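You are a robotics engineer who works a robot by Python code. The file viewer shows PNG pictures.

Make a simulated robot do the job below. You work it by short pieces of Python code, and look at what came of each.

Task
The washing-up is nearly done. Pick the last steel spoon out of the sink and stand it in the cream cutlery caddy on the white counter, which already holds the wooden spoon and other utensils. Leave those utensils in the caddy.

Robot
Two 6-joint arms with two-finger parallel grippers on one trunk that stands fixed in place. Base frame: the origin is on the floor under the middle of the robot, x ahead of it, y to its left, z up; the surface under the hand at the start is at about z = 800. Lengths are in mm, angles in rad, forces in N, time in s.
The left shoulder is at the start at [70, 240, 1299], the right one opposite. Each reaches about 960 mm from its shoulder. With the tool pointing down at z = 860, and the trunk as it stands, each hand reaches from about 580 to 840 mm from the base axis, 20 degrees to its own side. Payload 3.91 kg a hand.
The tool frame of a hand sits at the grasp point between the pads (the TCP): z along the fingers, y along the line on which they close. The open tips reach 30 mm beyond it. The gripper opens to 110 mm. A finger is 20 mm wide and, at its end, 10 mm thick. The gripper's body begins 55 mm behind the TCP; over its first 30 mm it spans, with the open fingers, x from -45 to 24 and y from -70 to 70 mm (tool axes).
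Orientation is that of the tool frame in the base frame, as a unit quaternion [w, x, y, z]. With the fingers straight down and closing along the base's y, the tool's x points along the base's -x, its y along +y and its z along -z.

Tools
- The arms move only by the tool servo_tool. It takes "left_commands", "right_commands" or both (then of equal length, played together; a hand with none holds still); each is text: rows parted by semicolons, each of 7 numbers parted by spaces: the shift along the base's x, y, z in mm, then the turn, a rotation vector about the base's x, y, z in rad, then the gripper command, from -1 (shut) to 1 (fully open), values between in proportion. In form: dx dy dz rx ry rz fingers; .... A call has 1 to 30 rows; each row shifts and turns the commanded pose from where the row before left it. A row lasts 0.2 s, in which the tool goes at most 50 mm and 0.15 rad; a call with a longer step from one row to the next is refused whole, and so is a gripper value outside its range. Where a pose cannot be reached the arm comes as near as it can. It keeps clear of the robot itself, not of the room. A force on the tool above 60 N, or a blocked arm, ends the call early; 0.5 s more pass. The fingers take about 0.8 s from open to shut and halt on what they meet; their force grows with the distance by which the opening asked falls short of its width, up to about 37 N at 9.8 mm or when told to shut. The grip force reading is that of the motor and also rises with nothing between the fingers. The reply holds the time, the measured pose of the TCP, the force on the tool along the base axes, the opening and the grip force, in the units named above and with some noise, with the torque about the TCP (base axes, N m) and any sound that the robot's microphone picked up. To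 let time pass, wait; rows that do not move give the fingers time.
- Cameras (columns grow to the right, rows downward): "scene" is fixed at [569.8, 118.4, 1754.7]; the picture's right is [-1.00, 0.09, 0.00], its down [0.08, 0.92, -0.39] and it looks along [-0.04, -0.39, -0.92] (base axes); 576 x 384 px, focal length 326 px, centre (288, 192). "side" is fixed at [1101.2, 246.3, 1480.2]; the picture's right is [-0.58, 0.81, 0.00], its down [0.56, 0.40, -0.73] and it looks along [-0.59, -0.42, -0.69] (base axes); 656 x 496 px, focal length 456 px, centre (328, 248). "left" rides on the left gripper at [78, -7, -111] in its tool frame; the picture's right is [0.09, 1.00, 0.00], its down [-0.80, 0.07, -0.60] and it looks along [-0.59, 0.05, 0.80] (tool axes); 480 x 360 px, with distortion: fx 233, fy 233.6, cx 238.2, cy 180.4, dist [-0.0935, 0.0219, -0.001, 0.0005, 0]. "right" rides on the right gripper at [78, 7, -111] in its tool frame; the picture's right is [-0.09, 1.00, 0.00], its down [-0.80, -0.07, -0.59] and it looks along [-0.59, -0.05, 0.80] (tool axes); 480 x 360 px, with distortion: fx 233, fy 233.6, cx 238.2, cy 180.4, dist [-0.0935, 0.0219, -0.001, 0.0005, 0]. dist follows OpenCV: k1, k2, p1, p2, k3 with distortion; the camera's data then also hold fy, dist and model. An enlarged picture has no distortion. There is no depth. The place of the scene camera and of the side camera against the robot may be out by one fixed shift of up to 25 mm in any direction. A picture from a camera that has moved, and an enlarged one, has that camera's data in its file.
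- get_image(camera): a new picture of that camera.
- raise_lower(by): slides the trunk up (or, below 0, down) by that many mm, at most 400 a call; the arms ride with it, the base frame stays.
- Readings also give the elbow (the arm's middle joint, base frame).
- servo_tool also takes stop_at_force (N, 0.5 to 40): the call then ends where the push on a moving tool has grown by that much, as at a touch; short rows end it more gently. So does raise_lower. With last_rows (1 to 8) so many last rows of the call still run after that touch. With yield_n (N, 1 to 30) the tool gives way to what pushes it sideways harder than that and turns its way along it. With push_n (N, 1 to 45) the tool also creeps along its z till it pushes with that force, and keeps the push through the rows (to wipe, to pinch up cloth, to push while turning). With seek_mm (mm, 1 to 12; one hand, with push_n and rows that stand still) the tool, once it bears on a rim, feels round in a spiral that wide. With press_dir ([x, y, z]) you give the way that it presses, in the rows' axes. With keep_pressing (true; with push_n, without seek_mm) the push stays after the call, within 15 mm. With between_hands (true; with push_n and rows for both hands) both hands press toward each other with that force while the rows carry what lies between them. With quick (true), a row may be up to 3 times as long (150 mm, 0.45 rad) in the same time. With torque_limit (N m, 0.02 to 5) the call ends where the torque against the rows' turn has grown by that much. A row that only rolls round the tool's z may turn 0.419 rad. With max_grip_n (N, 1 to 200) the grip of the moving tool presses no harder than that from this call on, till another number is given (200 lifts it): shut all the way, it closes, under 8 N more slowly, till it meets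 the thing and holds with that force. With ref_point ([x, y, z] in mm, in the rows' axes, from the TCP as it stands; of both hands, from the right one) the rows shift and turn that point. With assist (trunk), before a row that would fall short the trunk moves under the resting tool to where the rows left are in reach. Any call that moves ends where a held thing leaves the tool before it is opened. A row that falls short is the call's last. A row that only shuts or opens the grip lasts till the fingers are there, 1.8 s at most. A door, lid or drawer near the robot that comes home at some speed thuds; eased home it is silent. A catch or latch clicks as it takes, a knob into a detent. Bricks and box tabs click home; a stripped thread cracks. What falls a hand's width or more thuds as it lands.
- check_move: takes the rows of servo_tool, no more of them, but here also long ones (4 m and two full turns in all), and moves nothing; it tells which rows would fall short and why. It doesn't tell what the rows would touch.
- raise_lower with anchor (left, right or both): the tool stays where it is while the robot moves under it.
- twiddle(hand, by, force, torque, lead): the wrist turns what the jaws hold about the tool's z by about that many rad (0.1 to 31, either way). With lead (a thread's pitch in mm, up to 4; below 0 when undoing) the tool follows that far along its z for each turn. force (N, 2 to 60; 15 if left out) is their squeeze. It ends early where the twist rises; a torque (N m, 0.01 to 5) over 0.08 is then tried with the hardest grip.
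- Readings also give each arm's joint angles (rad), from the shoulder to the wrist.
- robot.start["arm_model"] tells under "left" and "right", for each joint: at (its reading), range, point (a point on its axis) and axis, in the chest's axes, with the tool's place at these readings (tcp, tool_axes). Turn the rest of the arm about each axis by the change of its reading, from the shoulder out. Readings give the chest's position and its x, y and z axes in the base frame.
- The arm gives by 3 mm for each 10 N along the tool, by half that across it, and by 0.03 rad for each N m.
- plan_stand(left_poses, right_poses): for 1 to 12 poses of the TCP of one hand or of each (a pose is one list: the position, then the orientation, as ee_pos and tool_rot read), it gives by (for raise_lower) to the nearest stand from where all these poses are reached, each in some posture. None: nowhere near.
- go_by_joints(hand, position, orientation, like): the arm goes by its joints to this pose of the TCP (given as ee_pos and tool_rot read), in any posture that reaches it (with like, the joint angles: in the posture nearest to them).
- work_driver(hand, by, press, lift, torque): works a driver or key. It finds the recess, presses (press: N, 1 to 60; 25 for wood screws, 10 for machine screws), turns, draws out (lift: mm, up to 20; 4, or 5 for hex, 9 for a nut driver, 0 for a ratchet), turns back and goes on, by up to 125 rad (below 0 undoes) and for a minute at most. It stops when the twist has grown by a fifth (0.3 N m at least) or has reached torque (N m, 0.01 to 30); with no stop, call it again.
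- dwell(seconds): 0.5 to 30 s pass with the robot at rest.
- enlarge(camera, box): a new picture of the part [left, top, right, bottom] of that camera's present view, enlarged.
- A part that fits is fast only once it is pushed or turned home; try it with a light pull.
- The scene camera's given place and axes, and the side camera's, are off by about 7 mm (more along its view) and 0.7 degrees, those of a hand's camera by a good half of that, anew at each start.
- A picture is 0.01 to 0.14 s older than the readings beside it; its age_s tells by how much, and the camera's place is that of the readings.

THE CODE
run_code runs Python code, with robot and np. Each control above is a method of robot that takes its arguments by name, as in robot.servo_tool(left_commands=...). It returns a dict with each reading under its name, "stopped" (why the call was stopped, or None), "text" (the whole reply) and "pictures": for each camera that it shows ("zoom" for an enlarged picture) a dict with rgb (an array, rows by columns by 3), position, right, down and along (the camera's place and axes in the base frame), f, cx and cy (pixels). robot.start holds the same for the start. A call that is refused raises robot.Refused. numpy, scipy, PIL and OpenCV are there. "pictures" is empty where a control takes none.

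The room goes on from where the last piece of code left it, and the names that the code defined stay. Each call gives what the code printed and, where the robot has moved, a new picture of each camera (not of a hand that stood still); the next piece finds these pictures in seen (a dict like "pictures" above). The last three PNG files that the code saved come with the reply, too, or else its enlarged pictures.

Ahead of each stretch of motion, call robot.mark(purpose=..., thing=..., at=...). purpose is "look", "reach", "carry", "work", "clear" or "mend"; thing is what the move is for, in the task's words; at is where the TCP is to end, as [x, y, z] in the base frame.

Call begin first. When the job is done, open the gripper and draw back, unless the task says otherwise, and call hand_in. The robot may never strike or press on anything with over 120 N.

Request:
begin()

```text
The code runs in /workdir/runs/start0.
clock: 0.0
left_ee_pos: [724.6, 239.8, 912.7]
left_tool_rot: [0.0, 0.0, 1.0, 0.001]
left_wrist_force: [0.5, 0.7, 0.5]
left_ft_torque: [-0.01, -0.01, -0.04]
left_opening: 110.3
left_grip_force: 0.0
left_joint angles: [0.775, 0.0, 0.0, 1.091, 0.0, -1.864, 0.0]
left_elbow: [369.4, 239.1, 1020.6]
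right_ee_pos: [388.3, -451.2, 1058.9]
right_tool_rot: [0.0, -0.001, 1.0, 0.0]
right_wrist_force: [-0.6, -0.1, 0.2]
right_ft_torque: [0.0, 0.01, -0.05]
right_opening: 110.3
right_grip_force: 0.1
right_joint angles: [-0.145, 1.564, 0.0, 2.217, -1.665, 1.459, -2.492]
right_elbow: [90.3, -650.8, 1296.3]
trunk travel left (down, up): [-794.0, 146.0]
chest position: [4.0, -0.6, 1298.2]
chest axes: [[1.0, 0.0002, -0.0029], [-0.0002, 1.0, 0.0014], [0.0029, -0.0014, 1.0]]
at 0 s; pictures: scene, right, left, side
```

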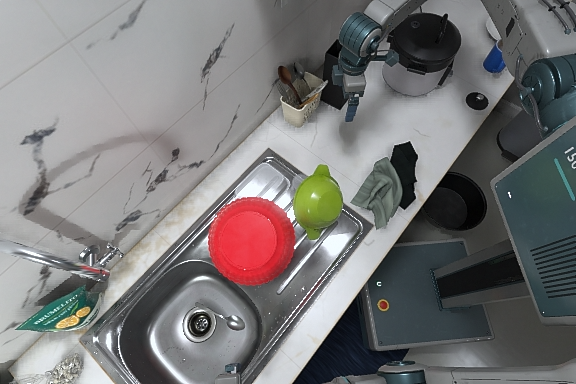

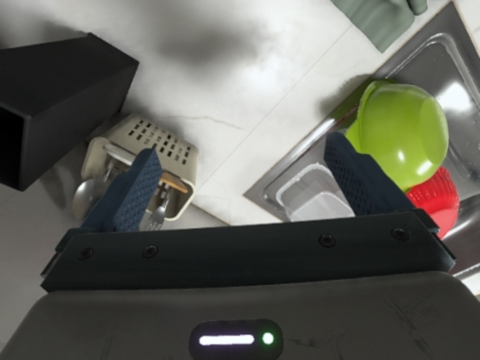

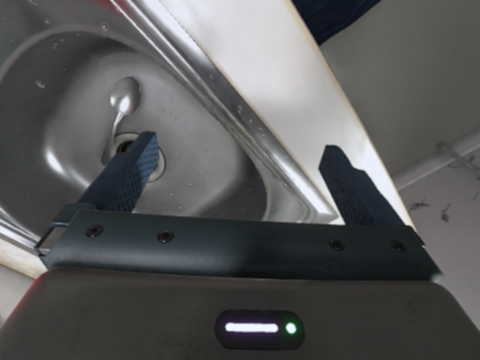

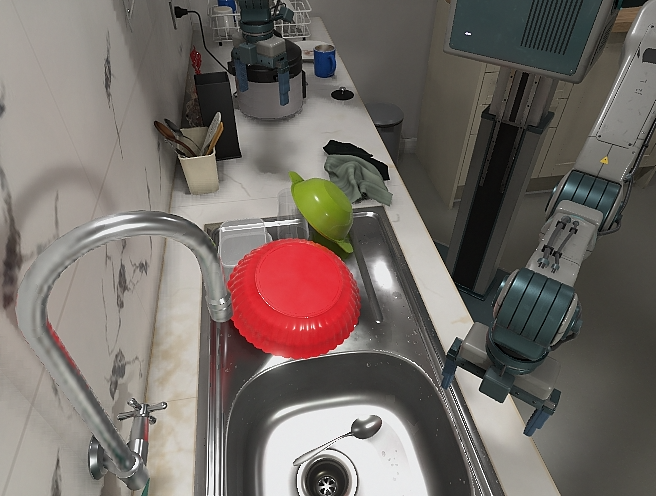

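```python
from PIL import Image
import json
print(robot.start.keys())
print(robot.start['arm_model'])
for k,p in robot.start['pictures'].items():
    print(k,{a:b for a,b in p.items() if a!='rgb'})
Z={}
Z['scene_spoon']=robot.enlarge(camera='scene',box=[170,285,266,349])['pictures']['zoom']
Z['side_spoon']=robot.enlarge(camera='side',box=[280,400,400,490])['pictures']['zoom']
Z['left_spoon']=robot.enlarge(camera='left',box=[60,60,200,180])['pictures']['zoom']
for k,p in Z.items():
    print(k,p['rgb'].shape,{a:b for a,b in p.items() if a!='rgb'})
```

```text
dict_keys(['stopped', 'text', 'clock', 'left_ee_pos', 'left_tool_rot', 'left_wrist_force', 'left_ft_torque', 'left_opening', 'left_grip_force', 'left_joint angles', 'left_elbow', 'right_ee_pos', 'right_tool_rot', 'right_wrist_force', 'right_ft_torque', 'right_opening', 'right_grip_force', 'right_joint angles', 'right_elbow', 'trunk travel left (down, up)', 'chest position', 'chest axes', 'pictures', 'arm_model'])
{'left': {'at': [0.7751, 0.0007, 0.0, 1.09153, 0.00052, -1.86471, -0.00017], 'range': [[-1.15192, 2.96706], [-0.40143, 2.56563], [0.0, 0.0], [0.03491, 2.51327], [-2.86234, 2.86234], [-2.00713, 2.00713], [-3.00197, 3.00197]], 'point': [[66.3, 167.6, 0.7], [66.3, 241.8, 0.5], [152.6, 241.8, -87.1], [368.3, 241.7, -277.5], [484.3, 241.8, -262.7], [718.2, 241.9, -190.7], [718.5, 241.9, -245.7]], 'axis': [[0.0, -1.0, 0.0014], [0.7123, 0.001, 0.7018], [0.0, 0.0, 0.0], [0.0005, -1.0, 0.0009], [-0.9557, -0.0007, -0.2943], [0.0003, -1.0, 0.0015], [-0.0047, 0.0015, 1.0]], 'slides': [False, False, False, False, False, False, False], 'tcp': [719.1, 241.7, -380.7], 'tool_axes': [[-1.0, -0.0001, -0.0047], [-0.0001, 1.0, -0.0015], [0.0047, -0.0015, -1.0]]}, 'right': {'at': [-0.14486, 1.56416, 0.0, 2.21639, -1.66504, 1.45822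, -2.49198], 'range': [[-1.15192, 2.96706], [-0.40143, 2.56563], [0.0, 0.0], [0.03491, 2.51327], [-2.86234, 2.86234], [-2.00713, 2.00713], [-3.00197, 3.00197]], 'point': [[66.3, -164.0, 1.1], [66.3, -238.2, 1.2], [66.2, -361.2, 0.6], [85.7, -648.2, -3.7], [188.7, -594.9, -18.2], [382.4, -447.6, -45.1], [382.7, -447.7, -100.1]], 'axis': [[0.0, -1.0, 0.0014], [-0.9899, 0.0002, 0.1415], [0.0, 0.0, 0.0], [0.1415, -0.0053, 0.9899], [0.7913, 0.6015, -0.1099], [-0.6055, 0.7958, -0.0042], [0.0044, -0.0019, -1.0]], 'slides': [False, False, False, False, False, False, False], 'tcp': [383.3, -448.0, -235.1], 'tool_axes': [[-1.0, -0.0008, -0.0044], [-0.0008, 1.0, -0.0019], [0.0044, -0.0019, -1.0]]}}
scene {'position': array([ 569.8,  118.4, 1754.7]), 'right': array([-0.996 ,  0.0893,  0.    ]), 'down': array([ 0.0821,  0.9151, -0.3947]), 'along': array([-0.0353, -0.3932, -0.9188]), 'f': 325.6, 'cx': 288.0, 'cy': 192.0, 'age_s': 0.031}
right {'position': array([ 310.8, -444.3, 1170.5]), 'right': array([ 8.650e-02,  9.962e-01, -1.000e-04]), 'down': array([ 0.8015, -0.0696,  0.5939]), 'along': array([ 0.5917, -0.0514, -0.8045]), 'f': 233.0, 'cx': 238.2, 'cy': 180.4, 'fy': 233.6, 'dist': array([-0.0935,  0.0219, -0.001 ,  0.0005,  0.    ]), 'model': 'radial', 'age_s': 0.027}
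left {'position': array([ 645.7,  232.6, 1026.1]), 'right': array([-0.0875,  0.9962,  0.0011]), 'down': array([0.8011, 0.0698, 0.5944]), 'along': array([ 0.592 ,  0.0529, -0.8042]), 'f': 233.0, 'cx': 238.2, 'cy': 180.4, 'fy': 233.6, 'dist': array([-0.0935,  0.0219, -0.001 ,  0.0005,  0.    ]), 'model': 'radial', 'age_s': 0.04}
side {'position': array([1101.2,  246.3, 1480.2]), 'right': array([-0.5813,  0.8137,  0.    ]), 'down': array([ 0.5601,  0.4001, -0.7254]), 'along': array([-0.5903, -0.4217, -0.6883]), 'f': 456.5, 'cx': 328.0, 'cy': 248.0, 'age_s': 0.051}
scene_spoon (384, 576, 3) {'position': array([ 569.8,  118.4, 1754.7]), 'right': array([-0.996 ,  0.0893,  0.    ]), 'down': array([ 0.0821,  0.9151, -0.3947]), 'along': array([-0.0353, -0.3932, -0.9188]), 'f': 1953.9, 'cx': 708.0, 'cy': -558.0, 'age_s': 0.031}
side_spoon (496, 656, 3) {'position': array([1101.2,  246.3, 1480.2]), 'right': array([-0.5813,  0.8137,  0.    ]), 'down': array([ 0.5601,  0.4001, -0.7254]), 'along': array([-0.5903, -0.4217, -0.6883]), 'f': 2495.8, 'cx': 262.4, 'cy': -828.9, 'age_s': 0.051}
left_spoon (358, 480, 3) {'position': array([ 645.7,  232.6, 1026.1]), 'right': array([-0.0875,  0.9962,  0.0011]), 'down': array([0.8011, 0.0698, 0.5944]), 'along': array([ 0.592 ,  0.0529, -0.8042]), 'f': 649.1, 'cx': 560.5, 'cy': 359.0, 'age_s': 0.04}
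at 0 s; pictures: 002_zoom.png, 003_zoom.png, 004_zoom.png
```

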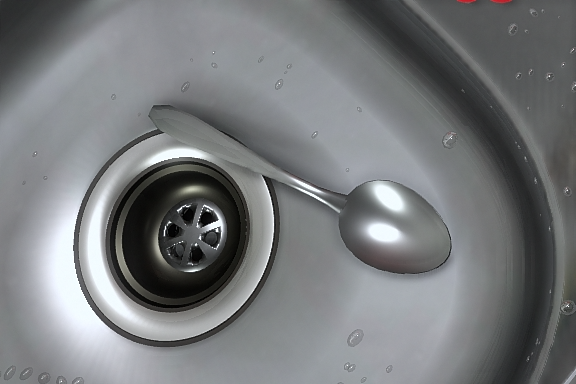

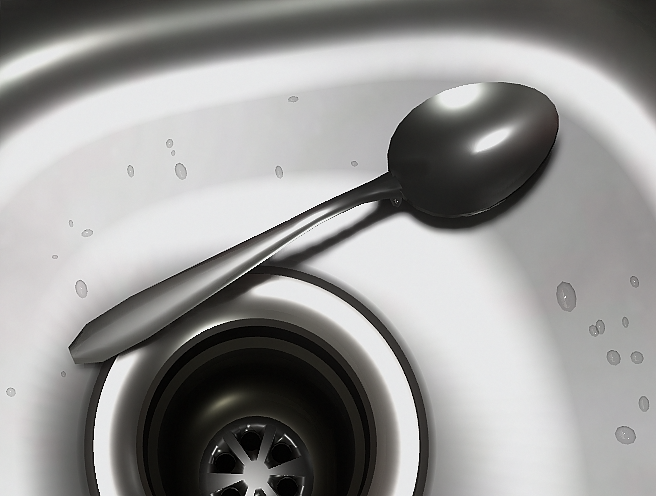

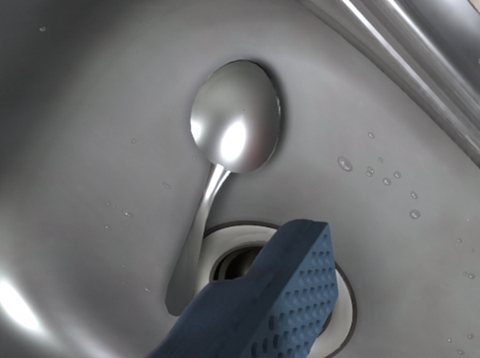

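```python
Z['scene_cad']=robot.enlarge(camera='scene',box=[250,58,358,130])['pictures']['zoom']
Z['side_cad']=robot.enlarge(camera='side',box=[135,100,267,200])['pictures']['zoom']
Z['right_cad']=robot.enlarge(camera='right',box=[55,100,235,235])['pictures']['zoom']
for k,p in Z.items():
    print(k,p['rgb'].shape,{a:b for a,b in p.items() if a in('f','cx','cy')})
```

```text
scene_spoon (384, 576, 3) {'f': 1953.9, 'cx': 708.0, 'cy': -558.0}
side_spoon (496, 656, 3) {'f': 2495.8, 'cx': 262.4, 'cy': -828.9}
left_spoon (358, 480, 3) {'f': 649.1, 'cx': 560.5, 'cy': 359.0}
scene_cad (384, 576, 3) {'f': 1736.8, 'cx': 202.7, 'cy': 714.7}
side_cad (496, 656, 3) {'f': 2264.5, 'cx': 957.9, 'cy': 734.1}
right_cad (358, 480, 3) {'f': 581.0, 'cx': 487.7, 'cy': 213.1}
at 0 s; pictures: 005_zoom.png, 006_zoom.png, 007_zoom.png
```

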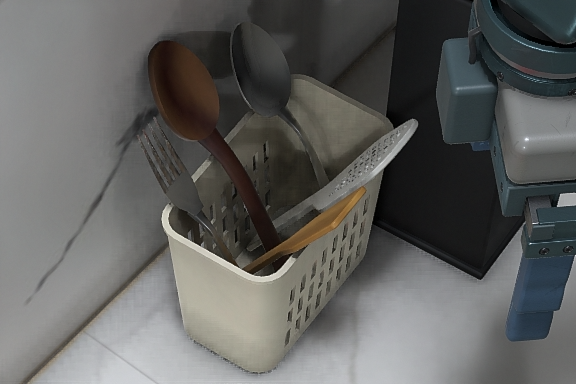

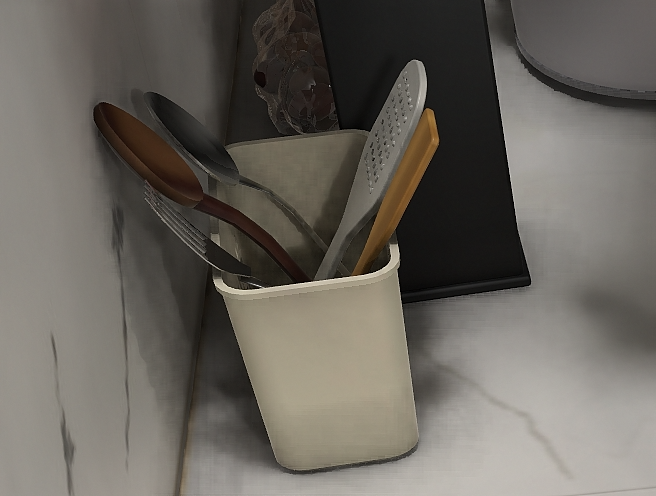

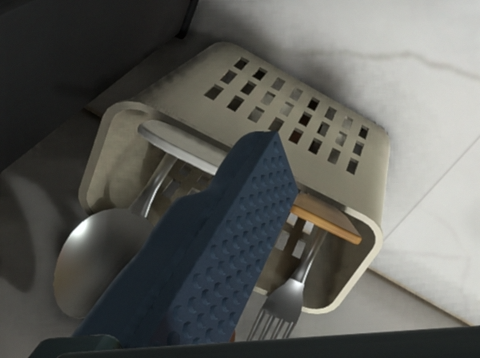

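```python
import cv2
from scipy.spatial.transform import Rotation as Rot
S=robot.start['pictures']
def ray(p,uv):
    u,v=uv
    if 'dist' in p and p.get('dist') is not None:
        K=np.array([[p['f'],0,p['cx']],[0,p.get('fy',p['f']),p['cy']],[0,0,1]])
        x,y=cv2.undistortPoints(np.array([[[u,v]]],float),K,np.array(p['dist']))[0,0]
    else:
        x,y=(u-p['cx'])/p['f'],(v-p['cy'])/p['f']
    d=np.array(p['along'])+x*np.array(p['right'])+y*np.array(p['down'])
    return np.array(p['position'],float),d/np.linalg.norm(d)
def tri(*obs):
    A=np.zeros((3,3));b=np.zeros(3);R=[]
    for p,uv in obs:
        o,d=ray(p,uv);M=np.eye(3)-np.outer(d,d);A+=M;b+=M@o;R.append((o,M))
    X=np.linalg.solve(A,b)
    return X.round(1),[round(float(np.linalg.norm(M@(X-o))),1) for o,M in R]
def onz(p,uv,z):
    o,d=ray(p,uv);return (o+d*(z-o[2])/d[2]).round(1)
def proj(p,X):
    X=np.atleast_2d(np.array(X,float))-p['position']
    c=np.stack([X@p['right'],X@p['down'],X@p['along']],1)
    if p.get('dist') is not None:
        K=np.array([[p['f'],0,p['cx']],[0,p.get('fy',p['f']),p['cy']],[0,0,1]])
        return cv2.projectPoints(c,np.zeros(3),np.zeros(3),K,np.array(p['dist']))[0][:,0]
    return np.stack([p['cx']+p['f']*c[:,0]/c[:,2],p['cy']+p['f']*c[:,1]/c[:,2]],1)
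a,b,c=Z['scene_spoon'],Z['side_spoon'],Z['left_spoon']
pts={'handle end':[(151,112),(72,356),(171,314)],'neck':[(343,204),(394,187),(222,168)],'tip':[(449,253),(555,108),(246,61)]}
for k,v in pts.items():
    print(k,tri((a,v[0]),(b,v[1]),(c,v[2])),tri((a,v[0]),(b,v[1])),tri((b,v[1]),(c,v[2])),tri((a,v[0]),(c,v[2])))
print('drain',tri((a,(192,235)),(b,(257,472))))
a,b,c=Z['scene_cad'],Z['side_cad'],Z['right_cad']
print('rim near wall',tri((a,(165,213)),(b,(220,289)),(c,(324,313))))
print('rim near front',tri((a,(277,280)),(b,(394,270)),(c,(381,235))))
print('rim far wall',tri((a,(298,76)),(b,(225,147)),(c,(84,205))))
print('rim far front',tri((a,(391,122)),(b,(366,131)),(c,(113,104))))
print('bottom near front',tri((a,(266,373)),(b,(414,451))))
print('wood spoon tip',tri((a,(160,42)),(b,(98,103))))
print('steel spoon tip',tri((a,(242,21)),(b,(146,92)),(c,(72,317))))
print('spatula tip',tri((a,(415,121)),(b,(417,61))))
print('orange tip',tri((a,(364,189)),(b,(429,109))))
print('orange tip2',tri((a,(336,226)),(b,(438,141)),(c,(360,240))))
print('fork tip',tri((a,(146,122)),(b,(146,188))))
```

```text
handle end (array([873.3,  12.6, 676.2]), [19.8, 10.3, 13.3]) (array([867.9,   3.9, 621.9]), [1.9, 1.9]) (array([883.7,  15.7, 684.9]), [4.4, 4.4]) (array([853.7,  22. , 711.9]), [12.3, 12.3])
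neck (array([773. ,  65.8, 678.3]), [19.5, 8.2, 14.6]) (array([761.7,  61.4, 631.3]), [1.5, 1.5]) (array([784.1,  69.4, 690.3]), [3.6, 3.6]) (array([759.1,  73.7, 718. ]), [14.1, 14.1])
tip (array([718.5,  92.2, 676.2]), [18.3, 9.2, 15.4]) (array([705.6,  91.6, 632.6]), [0.7, 0.7]) (array([730.1,  95.5, 691. ]), [6.4, 6.4]) (array([707.9,  98.3, 720.8]), [13.7, 13.7])
drain (array([852.4,  68. , 588.5]), [1.4, 1.4])
rim near wall (array([ 550.1, -566.1,  914. ]), [19.5, 15.5, 12.9])
rim near front (array([ 490. , -515.8,  912.6]), [21.2, 15.6, 16.6])
rim far wall (array([ 458.8, -669.1,  912.5]), [19.6, 14.5, 14.8])
rim far front (array([ 404.4, -628.5,  909.7]), [18.8, 13.5, 15.5])
bottom near front (array([ 466.1, -564.2,  751.3]), [2.5, 2.5])
wood spoon tip (array([ 525.6, -673.7,  947.6]), [1.6, 1.6])
steel spoon tip (array([ 494.8, -667.4,  960.2]), [19.5, 15.9, 13.5])
spatula tip (array([ 373.6, -618.8,  923.6]), [0.2, 0.2])
orange tip (array([ 412.6, -568. ,  928.2]), [1.7, 1.7])
orange tip2 (array([ 455.4, -510.9,  964. ]), [17.4, 13.4, 14.1])
fork tip (array([ 537.3, -636.3,  920.1]), [0.6, 0.6])
at 0 s; pictures: none, as the robot has not moved
```

```python
Z['side_L']=robot.enlarge(camera='side',box=[420,320,580,441])['pictures']['zoom']
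Z['side_R']=robot.enlarge(camera='side',box=[205,30,315,113])['pictures']['zoom']
Z['scene_R']=robot.enlarge(camera='scene',box=[300,60,396,124])['pictures']['zoom']
def Rq(q): return Rot.from_quat([q[1],q[2],q[3],q[0]]).as_matrix()
def qR(R):
    q=Rot.from_matrix(R).as_quat();return [float(q[3]),float(q[0]),float(q[1]),float(q[2])]
def draw(p,P,name,scale=1.5,col=(255,0,0)):
    im=cv2.resize(np.ascontiguousarray(p['rgb']),None,fx=scale,fy=scale,interpolation=cv2.INTER_CUBIC)
    if len(P):
      for u,v in proj(p,P):
        cv2.circle(im,(int(round((u+.5)*scale-.5)),int(round((v+.5)*scale-.5))),2,col,-1)
    Image.fromarray(im).save(name)
for k,h in [('side_L','left'),('side_R','right'),('scene_R','right')]:
    R=Rq(robot.start[h+'_tool_rot']);t=np.array(robot.start[h+'_ee_pos'])
    P=[t+R@np.array([x,y,30]) for x in(-10,10) for y in(-65,-55,55,65)]
    draw(Z[k],P,k+'.png')
    print(k,proj(Z[k],P).round(0).tolist())
```

```text
side_L [[64.0, 273.0], [90.0, 288.0], [402.0, 468.0], [432.0, 485.0], [88.0, 231.0], [114.0, 246.0], [422.0, 419.0], [452.0, 436.0]]
side_R [[182.0, 335.0], [201.0, 342.0], [422.0, 417.0], [443.0, 424.0], [218.0, 317.0], [237.0, 323.0], [457.0, 397.0], [478.0, 404.0]]
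scene_R [[170.0, 139.0], [172.0, 156.0], [207.0, 349.0], [210.0, 367.0], [211.0, 136.0], [215.0, 153.0], [251.0, 345.0], [255.0, 364.0]]
at 0 s; pictures: side_L.png, side_R.png, scene_R.png
```

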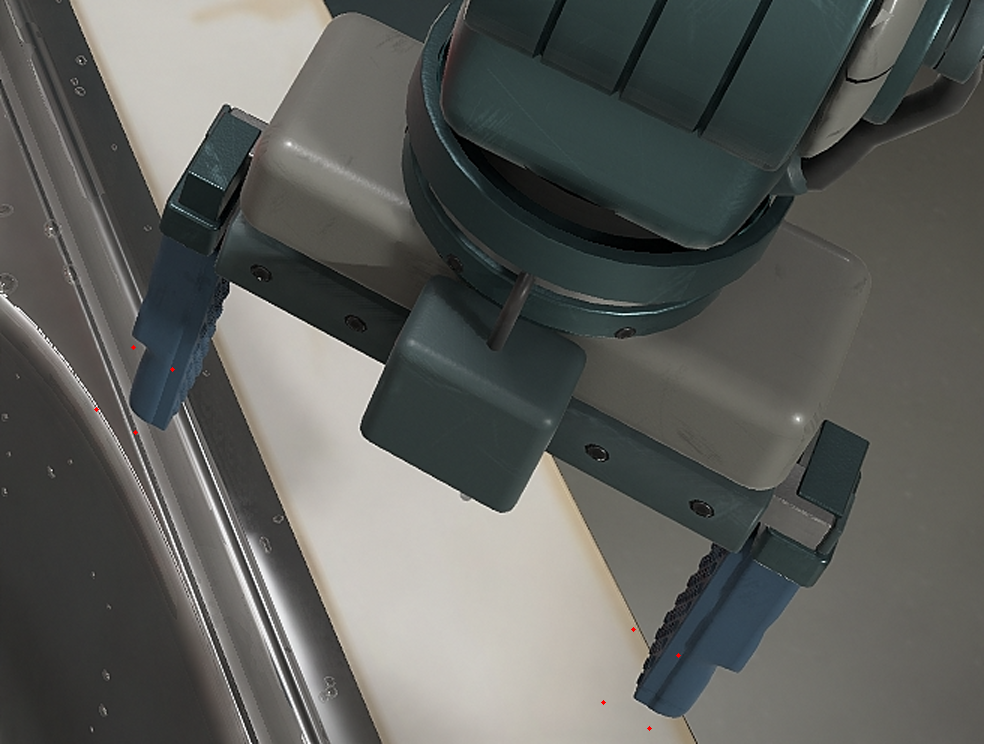

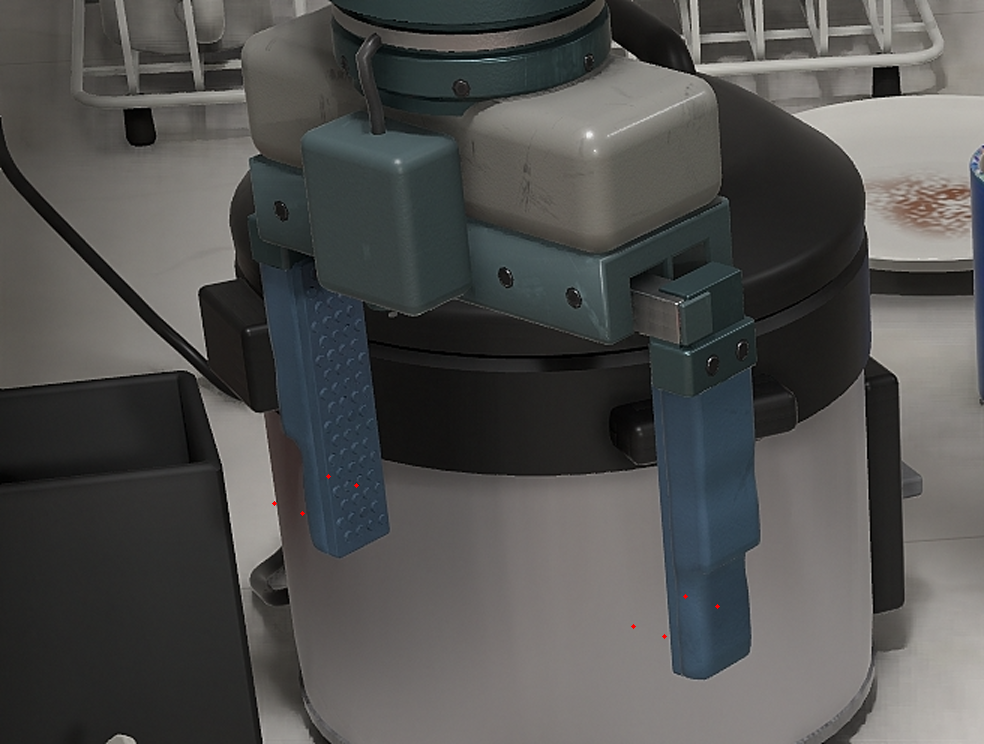

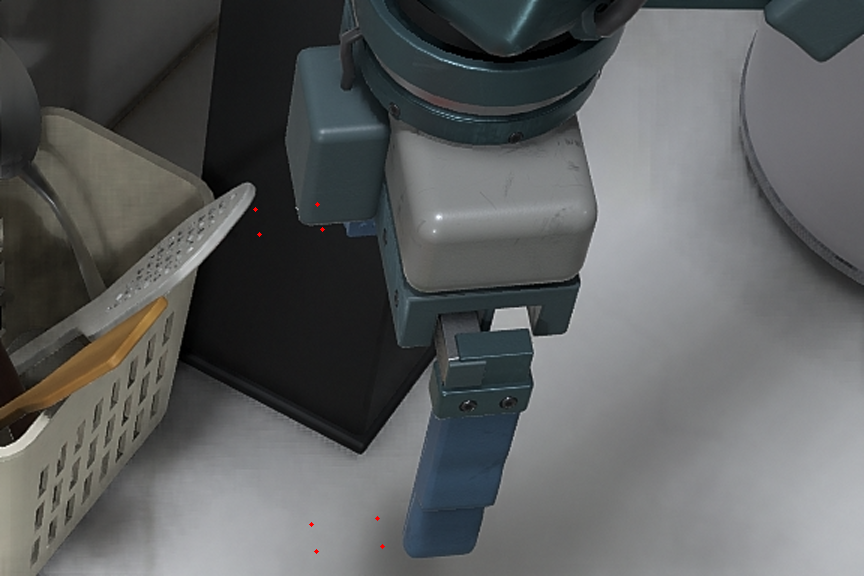

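```python
from scipy.optimize import least_squares
for k in Z: Z[k]['cam']=k.split('_')[0]
for k in S: S[k]['cam']=k
def tp(h,p,r=robot.start): return np.array(r[h+'_ee_pos'])+Rq(r[h+'_tool_rot'])@np.array(p,float)
s=lambda u,v:((u+.5)/1.5-.5,(v+.5)/1.5-.5)
known=[(Z['side_L'],s(164,430),tp('left',[-10,-55,30])),(Z['side_L'],s(634,698),tp('left',[-10,55,30])),
(Z['side_R'],s(338,558),tp('right',[-10,-55,30])),(Z['side_R'],s(389,533),tp('right',[10,-55,30])),(Z['side_R'],s(673,673),tp('right',[-10,55,30])),
(Z['scene_R'],s(439,556),tp('right',[0,65,30])),(Z['scene_R'],s(347,236),tp('right',[-10,-55,30])),
(Z['left_spoon'],(328,222),tp('left',[10,-55,30])),(Z['right_cad'],(279,130),tp('right',[10,-55,30])),(Z['right_cad'],(298,190),tp('right',[-10,-55,30]))]
for p,uv,X in known: print(p['cam'],np.round(uv),proj(p,X).round())
a,b,c=Z['scene_spoon'],Z['side_spoon'],Z['left_spoon']
ties={k:[(a,v[0]),(b,v[1]),(c,v[2])] for k,v in pts.items()}
ties['drain']=[(a,(192,235)),(b,(257,472))]
ties['drop1']=[(a,(355,338)),(b,(566,296)),(c,(344,164))]
a,b,c=Z['scene_cad'],Z['side_cad'],Z['right_cad']
ties.update({'rim near wall':[(a,(165,213)),(b,(220,289)),(c,(324,313))],
'rim near front':[(a,(277,280)),(b,(394,270)),(c,(381,235))],
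'rim far wall':[(a,(298,76)),(b,(225,147)),(c,(84,205))],
'rim far front':[(a,(391,122)),(b,(366,131)),(c,(113,104))],
'bottom near front':[(a,(266,373)),(b,(414,451))],
'wood tip':[(a,(160,42)),(b,(98,103))],
'steel tip':[(a,(242,21)),(b,(146,92)),(c,(72,317))],
'spat tip':[(a,(415,121)),(b,(417,61))],
'orange tip':[(a,(364,189)),(b,(429,109))],
'orange tip2':[(a,(336,226)),(b,(438,141)),(c,(360,240))],
'fork tip':[(a,(146,122)),(b,(146,188))]})
CAMS=['scene','side','left','right']
def corr(p,th):
    i=CAMS.index(p['cam']);d=th[3+6*i:9+6*i]
    M=np.stack([p['right'],p['down'],p['along']],1)
    q=dict(p);q['position']=np.array(p['position'])+M@d[:3]+(th[:3] if i<2 else 0)
    M2=M@Rot.from_rotvec(d[3:]).as_matrix()
    q['right'],q['down'],q['along']=M2.T
    return q
sig=np.array([14]*3+[4,4,6,.007,.007,.007]*2+[2.2,2.2,3.3,.004,.004,.004]*2)
def BA():
    names=list(ties);X0=np.array([tri(*ties[n])[0] for n in names])
    def res(v):
        th=v[:27]*sig;X=v[27:].reshape(-1,3);r=[v[:27]]
        for p,uv,P in known:
            q=corr(p,th);dist=np.linalg.norm(P-q['position'])
            r.append((proj(q,P)[0]-uv)*dist/p['f']/1.0)
        for n,P in zip(names,X):
            for p,uv in ties[n]:
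                q=corr(p,th);dist=np.linalg.norm(P-q['position'])
                r.append((proj(q,P)[0]-uv)*dist/p['f']/1.5)
        return np.concatenate(r)
    o=least_squares(res,np.r_[np.zeros(27),X0.ravel()],loss='soft_l1')
    th=o.x[:27]*sig
    print('cost',o.cost,'shift',th[:3].round(1));print(th[3:].reshape(4,6).round(4))
    X=dict(zip(names,o.x[27:].reshape(-1,3)))
    for n in names: print(n,tri(*[(corr(p,th),uv) for p,uv in ties[n]]))
    return th,X
np.set_printoptions(suppress=True)
TH,PX=BA()
C=lambda p:corr(p,TH)
```

```text
side [109. 286.] [[ 90. 288.]]
side [422. 465.] [[402. 468.]]
side [225. 372.] [[201. 342.]]
side [259. 355.] [[237. 323.]]
side [448. 448.] [[422. 417.]]
scene [292. 370.] [[232. 366.]]
scene [231. 157.] [[172. 156.]]
left [328 222] [[333. 218.]]
right [279 130] [[281. 118.]]
right [298 190] [[302. 180.]]
cost 22.5829698596446 shift [11.  -1.8  1.9]
[[-0.1046 -1.1087  0.1312 -0.0011 -0.0191  0.0022]
 [ 0.3001  0.9096 -1.4418  0.0118 -0.0005  0.0036]
 [ 0.5069 -1.1296  1.7793  0.0004  0.0007  0.0011]
 [ 0.4755 -2.7554  1.0091  0.0022 -0.0013  0.0028]]
handle end (array([886.7,   8.3, 676.8]), [0.4, 0.2, 0.3])
neck (array([785.2,  62.8, 681.8]), [0.5, 0.5, 0.9])
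tip (array([730.6,  90. , 683.2]), [0.6, 2.0, 2.5])
drain (array([872. ,  69.2, 644.8]), [0.2, 0.2])
drop1 (array([780.6, 126. , 675. ]), [0.1, 0.9, 0.8])
rim near wall (array([ 562.7, -571.2,  915. ]), [3.3, 1.7, 3.0])
rim near front (array([ 501.9, -520. ,  914.2]), [3.1, 2.1, 2.4])
rim far wall (array([ 470.2, -675.1,  913.9]), [1.0, 0.6, 0.5])
rim far front (array([ 415.5, -632.2,  912.9]), [1.2, 1.3, 0.8])
bottom near front (array([ 502.5, -532.6,  801.4]), [0.3, 0.3])
wood tip (array([ 556.3, -640.7,  985.1]), [0.2, 0.2])
steel tip (array([ 506.7, -674.8,  960.8]), [1.7, 1.0, 1.0])
spat tip (array([ 412.4, -585.5,  964. ]), [0.8, 0.8])
orange tip (array([ 448.6, -538.6,  966.7]), [0.4, 0.4])
orange tip2 (array([ 467. , -515. ,  965.6]), [0.1, 0.1, 0.2])
fork tip (array([ 567.6, -605.1,  958.6]), [1.0, 1.0])
at 0 s; pictures: none, as the robot has not moved
```

```python
Z['scene_sink']=robot.enlarge(camera='scene',box=[60,150,411,384])['pictures']['zoom']
Z['side_sink']=robot.enlarge(camera='side',box=[120,160,564,496])['pictures']['zoom']
Z['scene_blk']=robot.enlarge(camera='scene',box=[250,0,490,160])['pictures']['zoom']
Z['side_blk']=robot.enlarge(camera='side',box=[120,30,360,211])['pictures']['zoom']
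for k in Z: Z[k]['cam']=k.split('_')[0]
def ortho(p,z,x0,x1,y0,y1,res=1.0,grid=50):
    xs=np.arange(x0,x1,res);ys=np.arange(y1,y0,-res)
    X,Y=np.meshgrid(xs,ys);uv=proj(p,np.stack([X.ravel(),Y.ravel(),np.full(X.size,z)],1)).reshape(*X.shape,2).astype(np.float32)
    im=cv2.remap(np.ascontiguousarray(p['rgb']),uv[...,0],uv[...,1],cv2.INTER_CUBIC)
    ov=im.copy()
    for x in range(int(np.ceil(x0/grid))*grid,int(x1),grid):
        cv2.line(ov,(int((x-x0)/res),0),(int((x-x0)/res),im.shape[0]),(0,255,255),1)
    for y in range(int(np.ceil(y0/grid))*grid,int(y1),grid):
        cv2.line(ov,(0,int((y1-y)/res)),(im.shape[1],int((y1-y)/res)),(0,255,255),1)
    im=cv2.addWeighted(im,.75,ov,.25,0)
    for x in range(int(np.ceil(x0/grid))*grid,int(x1),grid): cv2.putText(im,str(x),(int((x-x0)/res)+2,12),0,.4,(255,255,0),1)
    for y in range(int(np.ceil(y0/grid))*grid,int(y1),grid): cv2.putText(im,str(y),(2,int((y1-y)/res)-2),0,.4,(255,255,0),1)
    return im
Image.fromarray(ortho(C(Z['scene_sink']),802,250,1150,-400,300)).save('o1.png')
draw(Z['scene_blk'],[],'sb.png');draw(Z['side_blk'],[],'sb2.png')
```

```text
at 0 s; pictures: o1.png, sb.png, sb2.png
```

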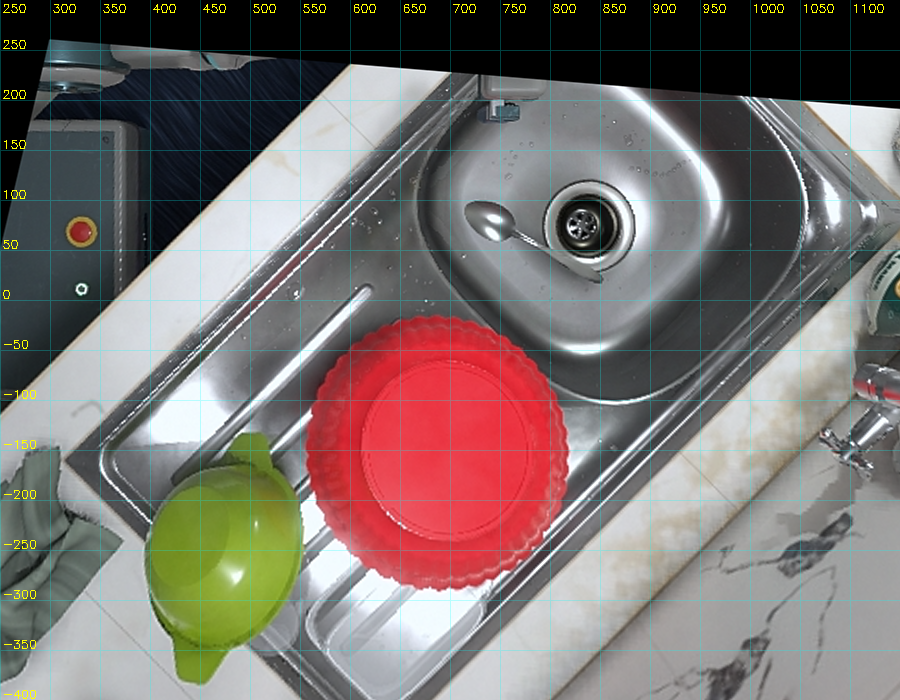

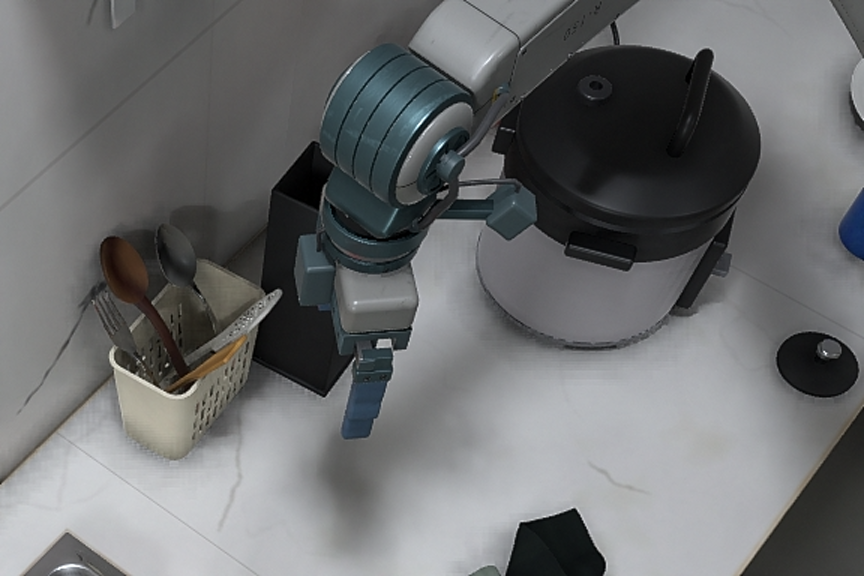

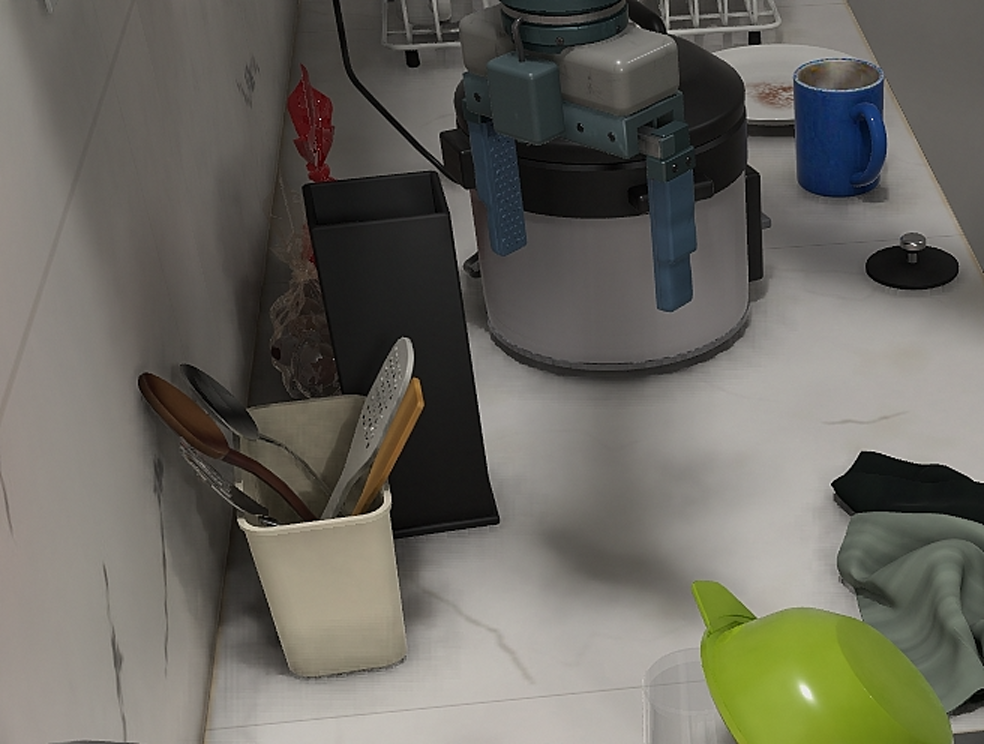

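```python
a,b=C(Z['scene_blk']),C(Z['side_blk'])
print('block top near wall',tri((a,s(272,189)),(b,s(311,228))))
print('block top far wall',tri((a,s(314,141)),(b,s(302,184))))
print('block bottom near front',tri((a,s(325,396)),(b,s(499,523)),(C(S['right']),(90,33))))
zt=tri((a,s(272,189)),(b,s(311,228)))[0][2]
print('top near front',onz(b,s(449,214),zt),'far front',onz(b,s(438,171),zt))
print('wall base',onz(a,s(0,484),800),onz(a,s(110,380),800),onz(a,s(265,230),800),onz(b,s(203,740),800),onz(b,s(265,290),800))
sc,sd=C(S['scene']),C(S['side'])
print('red top',tri((sc,(250,239)),(sd,(298,273))))
print('green handle far',tri((sc,(322,165)),(sd,(293,171))),'green near',tri((sc,(313,239)),(sd,(351,251))))
print('green centre',tri((sc,(318,201)),(sd,(323,210))))
print('tap spout',tri((sc,(0,246)),(sd,(218,290))))
print('tap knob',tri((sc,(113,252)),(sd,(142,410))))
print('cooker knob',tri((a,s(596,86)),(b,s(560,60))))
AM=robot.start['arm_model']
CH0=np.array(robot.start['chest position']);CA=np.array(robot.start['chest axes']).T
def fk(h,q,dz=0):
    m=AM[h];R=np.eye(3);t=np.zeros(3);P=[]
    for i in range(7):
        p=np.array(m['point'][i]);ax=np.array(m['axis'][i]);P.append(R@p+t)
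        if np.linalg.norm(ax)<.1: continue
        Ri=Rot.from_rotvec(ax/np.linalg.norm(ax)*(q[i]-m['at'][i])).as_matrix()
        t=t+R@(p-Ri@p);R=R@Ri
    W=lambda x:CA@x+CH0+[0,0,dz]
    return W(R@np.array(m['tcp'])+t),CA@R@np.array(m['tool_axes']).T,np.array([W(p) for p in P])
def ik(h,pos,R,q0,dz=0):
    idx=[0,1,3,4,5,6];rg=np.array(AM[h]['range'])[idx]
    def f(v):
        q=np.zeros(7);q[idx]=v;p,Rr,_=fk(h,q,dz)
        return np.r_[p-pos,200*Rot.from_matrix(Rr@R.T).as_rotvec()]
    o=least_squares(f,np.clip(np.array(q0)[idx],rg[:,0]+1e-3,rg[:,1]-1e-3),bounds=(rg[:,0],rg[:,1]))
    q=np.zeros(7);q[idx]=o.x;return q,np.linalg.norm(o.fun)
print(fk('right',robot.start['right_joint angles']))
E,N,T=PX['handle end'],PX['neck'],PX['tip']
hd=E-T;hd[2]=0;hd/=np.linalg.norm(hd);print(hd,np.linalg.norm(E-T))
up=np.array([0,0,1.])
def Rgrasp(th,flip=False,hd=hd):
    z=np.sin(th)*hd-np.cos(th)*up;x=-np.cos(th)*hd-np.sin(th)*up
    if flip:x=-x
    return np.stack([x,np.cross(z,x),z],1)
G=N+hd*20;G[2]=678
for th in (10,20,25,30,35,40):
  for dz in (-150,-200,-250,-300):
    R=Rgrasp(np.radians(th));p=G-25*R[:,2]
    q,e=ik('right',p,R,[1,-.2,0,.5,0,-.7,0],dz)
    P=fk('right',q,dz)[2]
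    print(th,dz,q.round(2),round(e,1),'elbow',P[3].round(),'wrist',P[5].round())
```

```text
block top near wall (array([ 416.8, -646.6, 1018.3]), [0.1, 0.1])
block top far wall (array([ 374.3, -699.5, 1017.6]), [1.1, 1.1])
block bottom near front (array([ 316.2, -650.8,  757.6]), [29.2, 12.5, 24.8])
top near front [ 355.2 -593.4 1018.3] far front [ 311.8 -645.4 1018.3]
wall base [ 677.2 -523.4  800. ] [ 562.4 -635.6  800. ] [ 383.3 -815.   800. ] [ 626.  -573.9  800. ] [  195.8 -1004.8   800. ]
red top (array([ 681.1, -127.2,  893.9]), [2.2, 2.2])
green handle far (array([ 460.6, -317.2,  920.7]), [1.3, 1.3]) green near (array([ 502.5, -131.2,  810.1]), [0.7, 0.7])
green centre (array([ 478.4, -226.1,  865. ]), [3.9, 3.9])
tap spout (array([ 992.4,    6.5, 1261.3]), [53.5, 53.5])
tap knob (array([1020.6, -106.6,  949.1]), [0.3, 0.3])
cooker knob (array([ 123.2, -721.3, 1022.4]), [7.6, 7.6])
(array([ 386.4270718 , -448.04813939, 1061.3026051 ]), array([[-1.0000127 , -0.00160109,  0.00072019],
       [-0.00158917,  1.00000161, -0.00069306],
       [-0.00072033, -0.00069127, -1.00001617]]), array([[  70.33599   , -164.58828   , 1298.87813   ],
       [  70.35111946, -238.78842   , 1298.87425   ],
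       [  70.27102734, -361.78747443, 1298.08288097],
       [  89.80865496, -648.77724897, 1293.27636575],
       [ 192.72296163, -595.37297183, 1278.5514465 ],
       [ 386.22620399, -447.87750705, 1251.30596004],
       [ 386.32381104, -447.91108061, 1196.30486262]]))
[ 0.88586761 -0.46393812  0.        ] 176.63821450341868
10 -150 [ 1.15 -0.39  0.    0.1  -0.31 -1.09  0.94] 28.2 elbow [ 425.  -83. 1013.] wrist [736.  55. 894.]
10 -200 [ 1.22 -0.4   0.    0.1  -0.28 -1.19  0.93] 16.7 elbow [432. -79. 989.] wrist [750.  61. 892.]
10 -250 [ 1.3  -0.4   0.    0.09 -0.23 -1.28  0.91] 8.5 elbow [439. -79. 967.] wrist [762.  62. 890.]
10 -300 [ 1.4  -0.4   0.    0.04 -0.19 -1.34  0.91] 6.3 elbow [445. -79. 953.] wrist [771.  62. 890.]
20 -150 [ 1.15 -0.4   0.    0.08 -0.43 -1.01  1.01] 19.9 elbow [ 423.  -79. 1012.] wrist [728.  62. 882.]
20 -200 [ 1.24 -0.4   0.    0.03 -0.37 -1.08  0.98] 19.4 elbow [434. -79. 996.] wrist [745.  62. 881.]
20 -250 [ 1.31 -0.4   0.    0.03 -0.31 -1.18  0.95] 24.8 elbow [440. -79. 973.] wrist [760.  62. 881.]
20 -300 [ 1.39 -0.4   0.    0.03 -0.26 -1.27  0.93] 30.4 elbow [445. -79. 950.] wrist [770.  62. 883.]
25 -150 [ 1.15 -0.4   0.    0.05 -0.49 -0.95  1.05] 24.5 elbow [ 423.  -79. 1013.] wrist [725.  62. 875.]
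25 -200 [ 1.23 -0.4   0.    0.03 -0.42 -1.04  1.  ] 29.5 elbow [433. -79. 992.] wrist [743.  62. 874.]
25 -250 [ 1.31 -0.4   0.    0.03 -0.36 -1.14  0.97] 36.8 elbow [440. -79. 969.] wrist [758.  62. 876.]
25 -300 [ 1.38 -0.4   0.    0.03 -0.3  -1.23  0.94] 43.1 elbow [445. -79. 947.] wrist [769.  62. 878.]
30 -150 [ 1.14 -0.4   0.    0.03 -0.56 -0.9   1.09] 32.3 elbow [ 422.  -79. 1010.] wrist [721.  62. 866.]
30 -200 [ 1.22 -0.4   0.    0.03 -0.48 -1.    1.03] 40.3 elbow [432. -79. 988.] wrist [740.  62. 866.]
30 -250 [ 1.3  -0.4   0.    0.03 -0.41 -1.1   0.99] 48.8 elbow [439. -79. 966.] wrist [756.  62. 869.]
30 -300 [ 1.16 -0.4   0.    0.46 -0.38 -1.37  0.84] 56.2 elbow [424. -79. 865.] wrist [760.  51. 872.]
35 -150 [ 1.13 -0.4   0.    0.03 -0.65 -0.85  1.14] 41.1 elbow [ 420.  -79. 1005.] wrist [716.  62. 856.]
35 -200 [ 1.21 -0.4   0.    0.03 -0.55 -0.96  1.07] 51.0 elbow [430. -79. 983.] wrist [737.  62. 857.]
35 -250 [ 1.11 -0.4   0.    0.37 -0.47 -1.19  0.9 ] 61.4 elbow [417. -79. 899.] wrist [750.  55. 861.]
35 -300 [ 1.1  -0.4   0.    0.56 -0.42 -1.34  0.81] 67.9 elbow [415. -79. 844.] wrist [753.  45. 865.]
40 -150 [ 1.11 -0.4   0.    0.03 -0.75 -0.8   1.2 ] 49.8 elbow [417. -79. 998.] wrist [711.  62. 843.]
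40 -200 [ 1.19 -0.4   0.    0.03 -0.63 -0.91  1.11] 61.3 elbow [428. -79. 977.] wrist [733.  62. 846.]
40 -250 [ 1.02 -0.4   0.    0.52 -0.52 -1.17  0.86] 72.3 elbow [403. -79. 869.] wrist [740.  48. 851.]
40 -300 [ 1.04 -0.4   0.    0.64 -0.46 -1.3   0.78] 79.1 elbow [406. -79. 825.] wrist [745.  39. 856.]
at 0 s; pictures: none, as the robot has not moved
```

```python
Z['scene_cad2']=robot.enlarge(camera='scene',box=[266,62,344,114])['pictures']['zoom']
Z['side_cad2']=robot.enlarge(camera='side',box=[148,108,236,175])['pictures']['zoom']
Z['right_cad2']=robot.enlarge(camera='right',box=[70,120,206,222])['pictures']['zoom']
for k in Z: Z[k]['cam']=k.split('_')[0]
def show(p,name,scale=1.5,gamma=0.65,P=[],L=[]):
    im=cv2.resize(np.ascontiguousarray(p['rgb']),None,fx=scale,fy=scale,interpolation=cv2.INTER_CUBIC)
    im=((im/255.)**gamma*255).astype(np.uint8)
    f=lambda X:np.round((proj(p,X)+.5)*scale-.5).astype(np.int32)
    if len(P):
        for u,v in f(P): cv2.circle(im,(int(u),int(v)),2,(255,0,0),-1)
    for l in L: cv2.polylines(im,[f(l)],False,(0,255,0),1)
    Image.fromarray(im).save(name)
for k in ('scene_cad2','side_cad2','right_cad2'): show(Z[k],k+'.png')
```

```text
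at 0 s; pictures: scene_cad2.png, side_cad2.png, right_cad2.png
```

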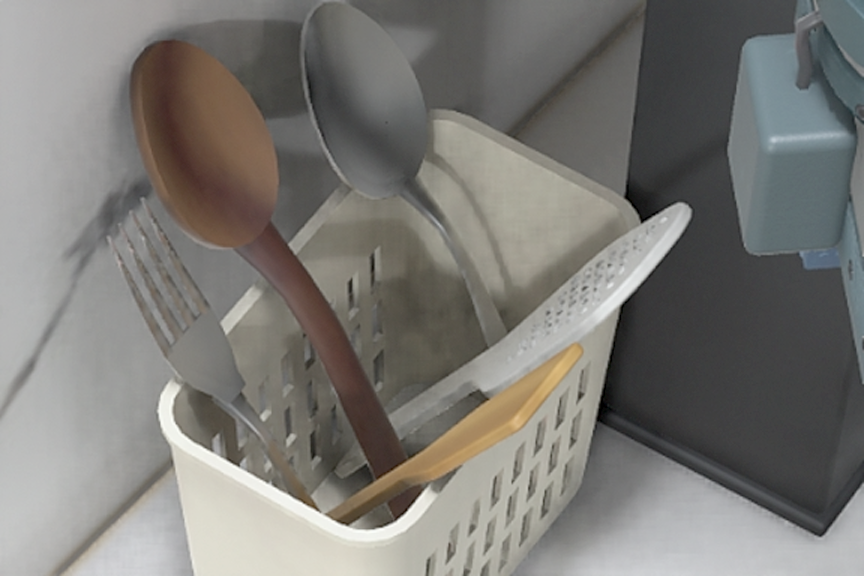

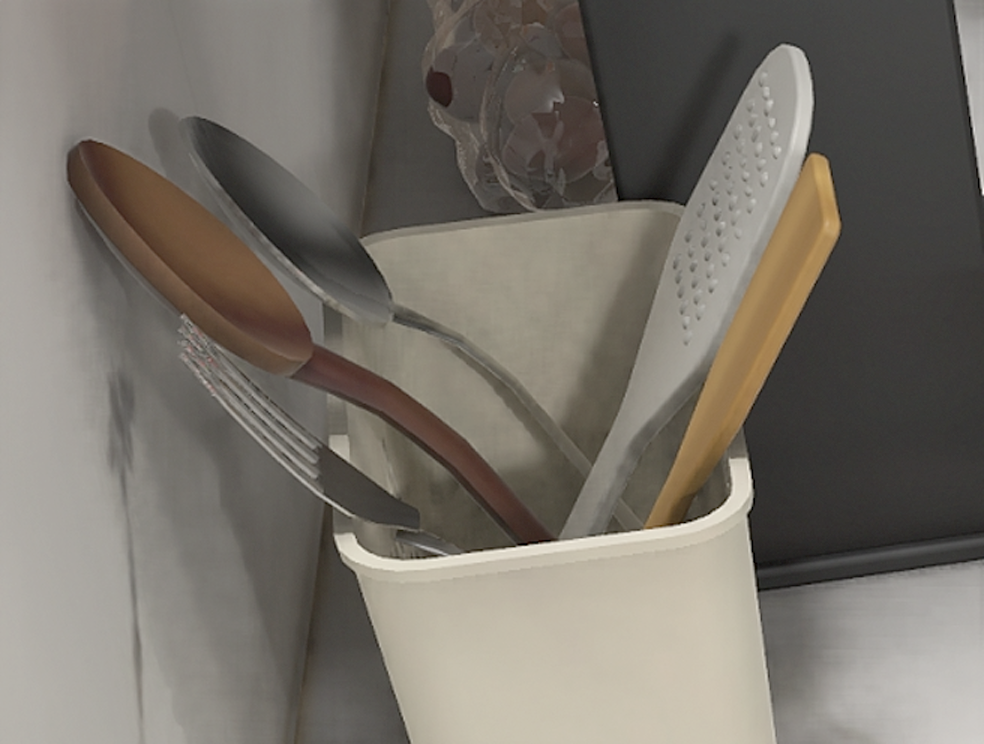

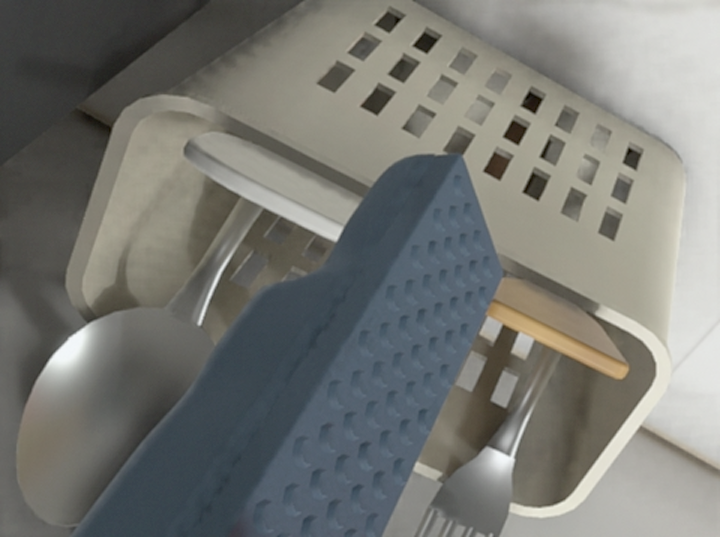

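```python
Z['left_sp2']=robot.enlarge(camera='left',box=[62,72,190,168])['pictures']['zoom'];Z['left_sp2']['cam']='left'
for k in ('scene_spoon','side_spoon','left_sp2'): show(C(Z[k]),k+'.png',gamma=.9,P=[E+(T-E)*t/176.6 for t in range(0,180,20)])
```

```text
at 0 s; pictures: scene_spoon.png, side_spoon.png, left_sp2.png
```

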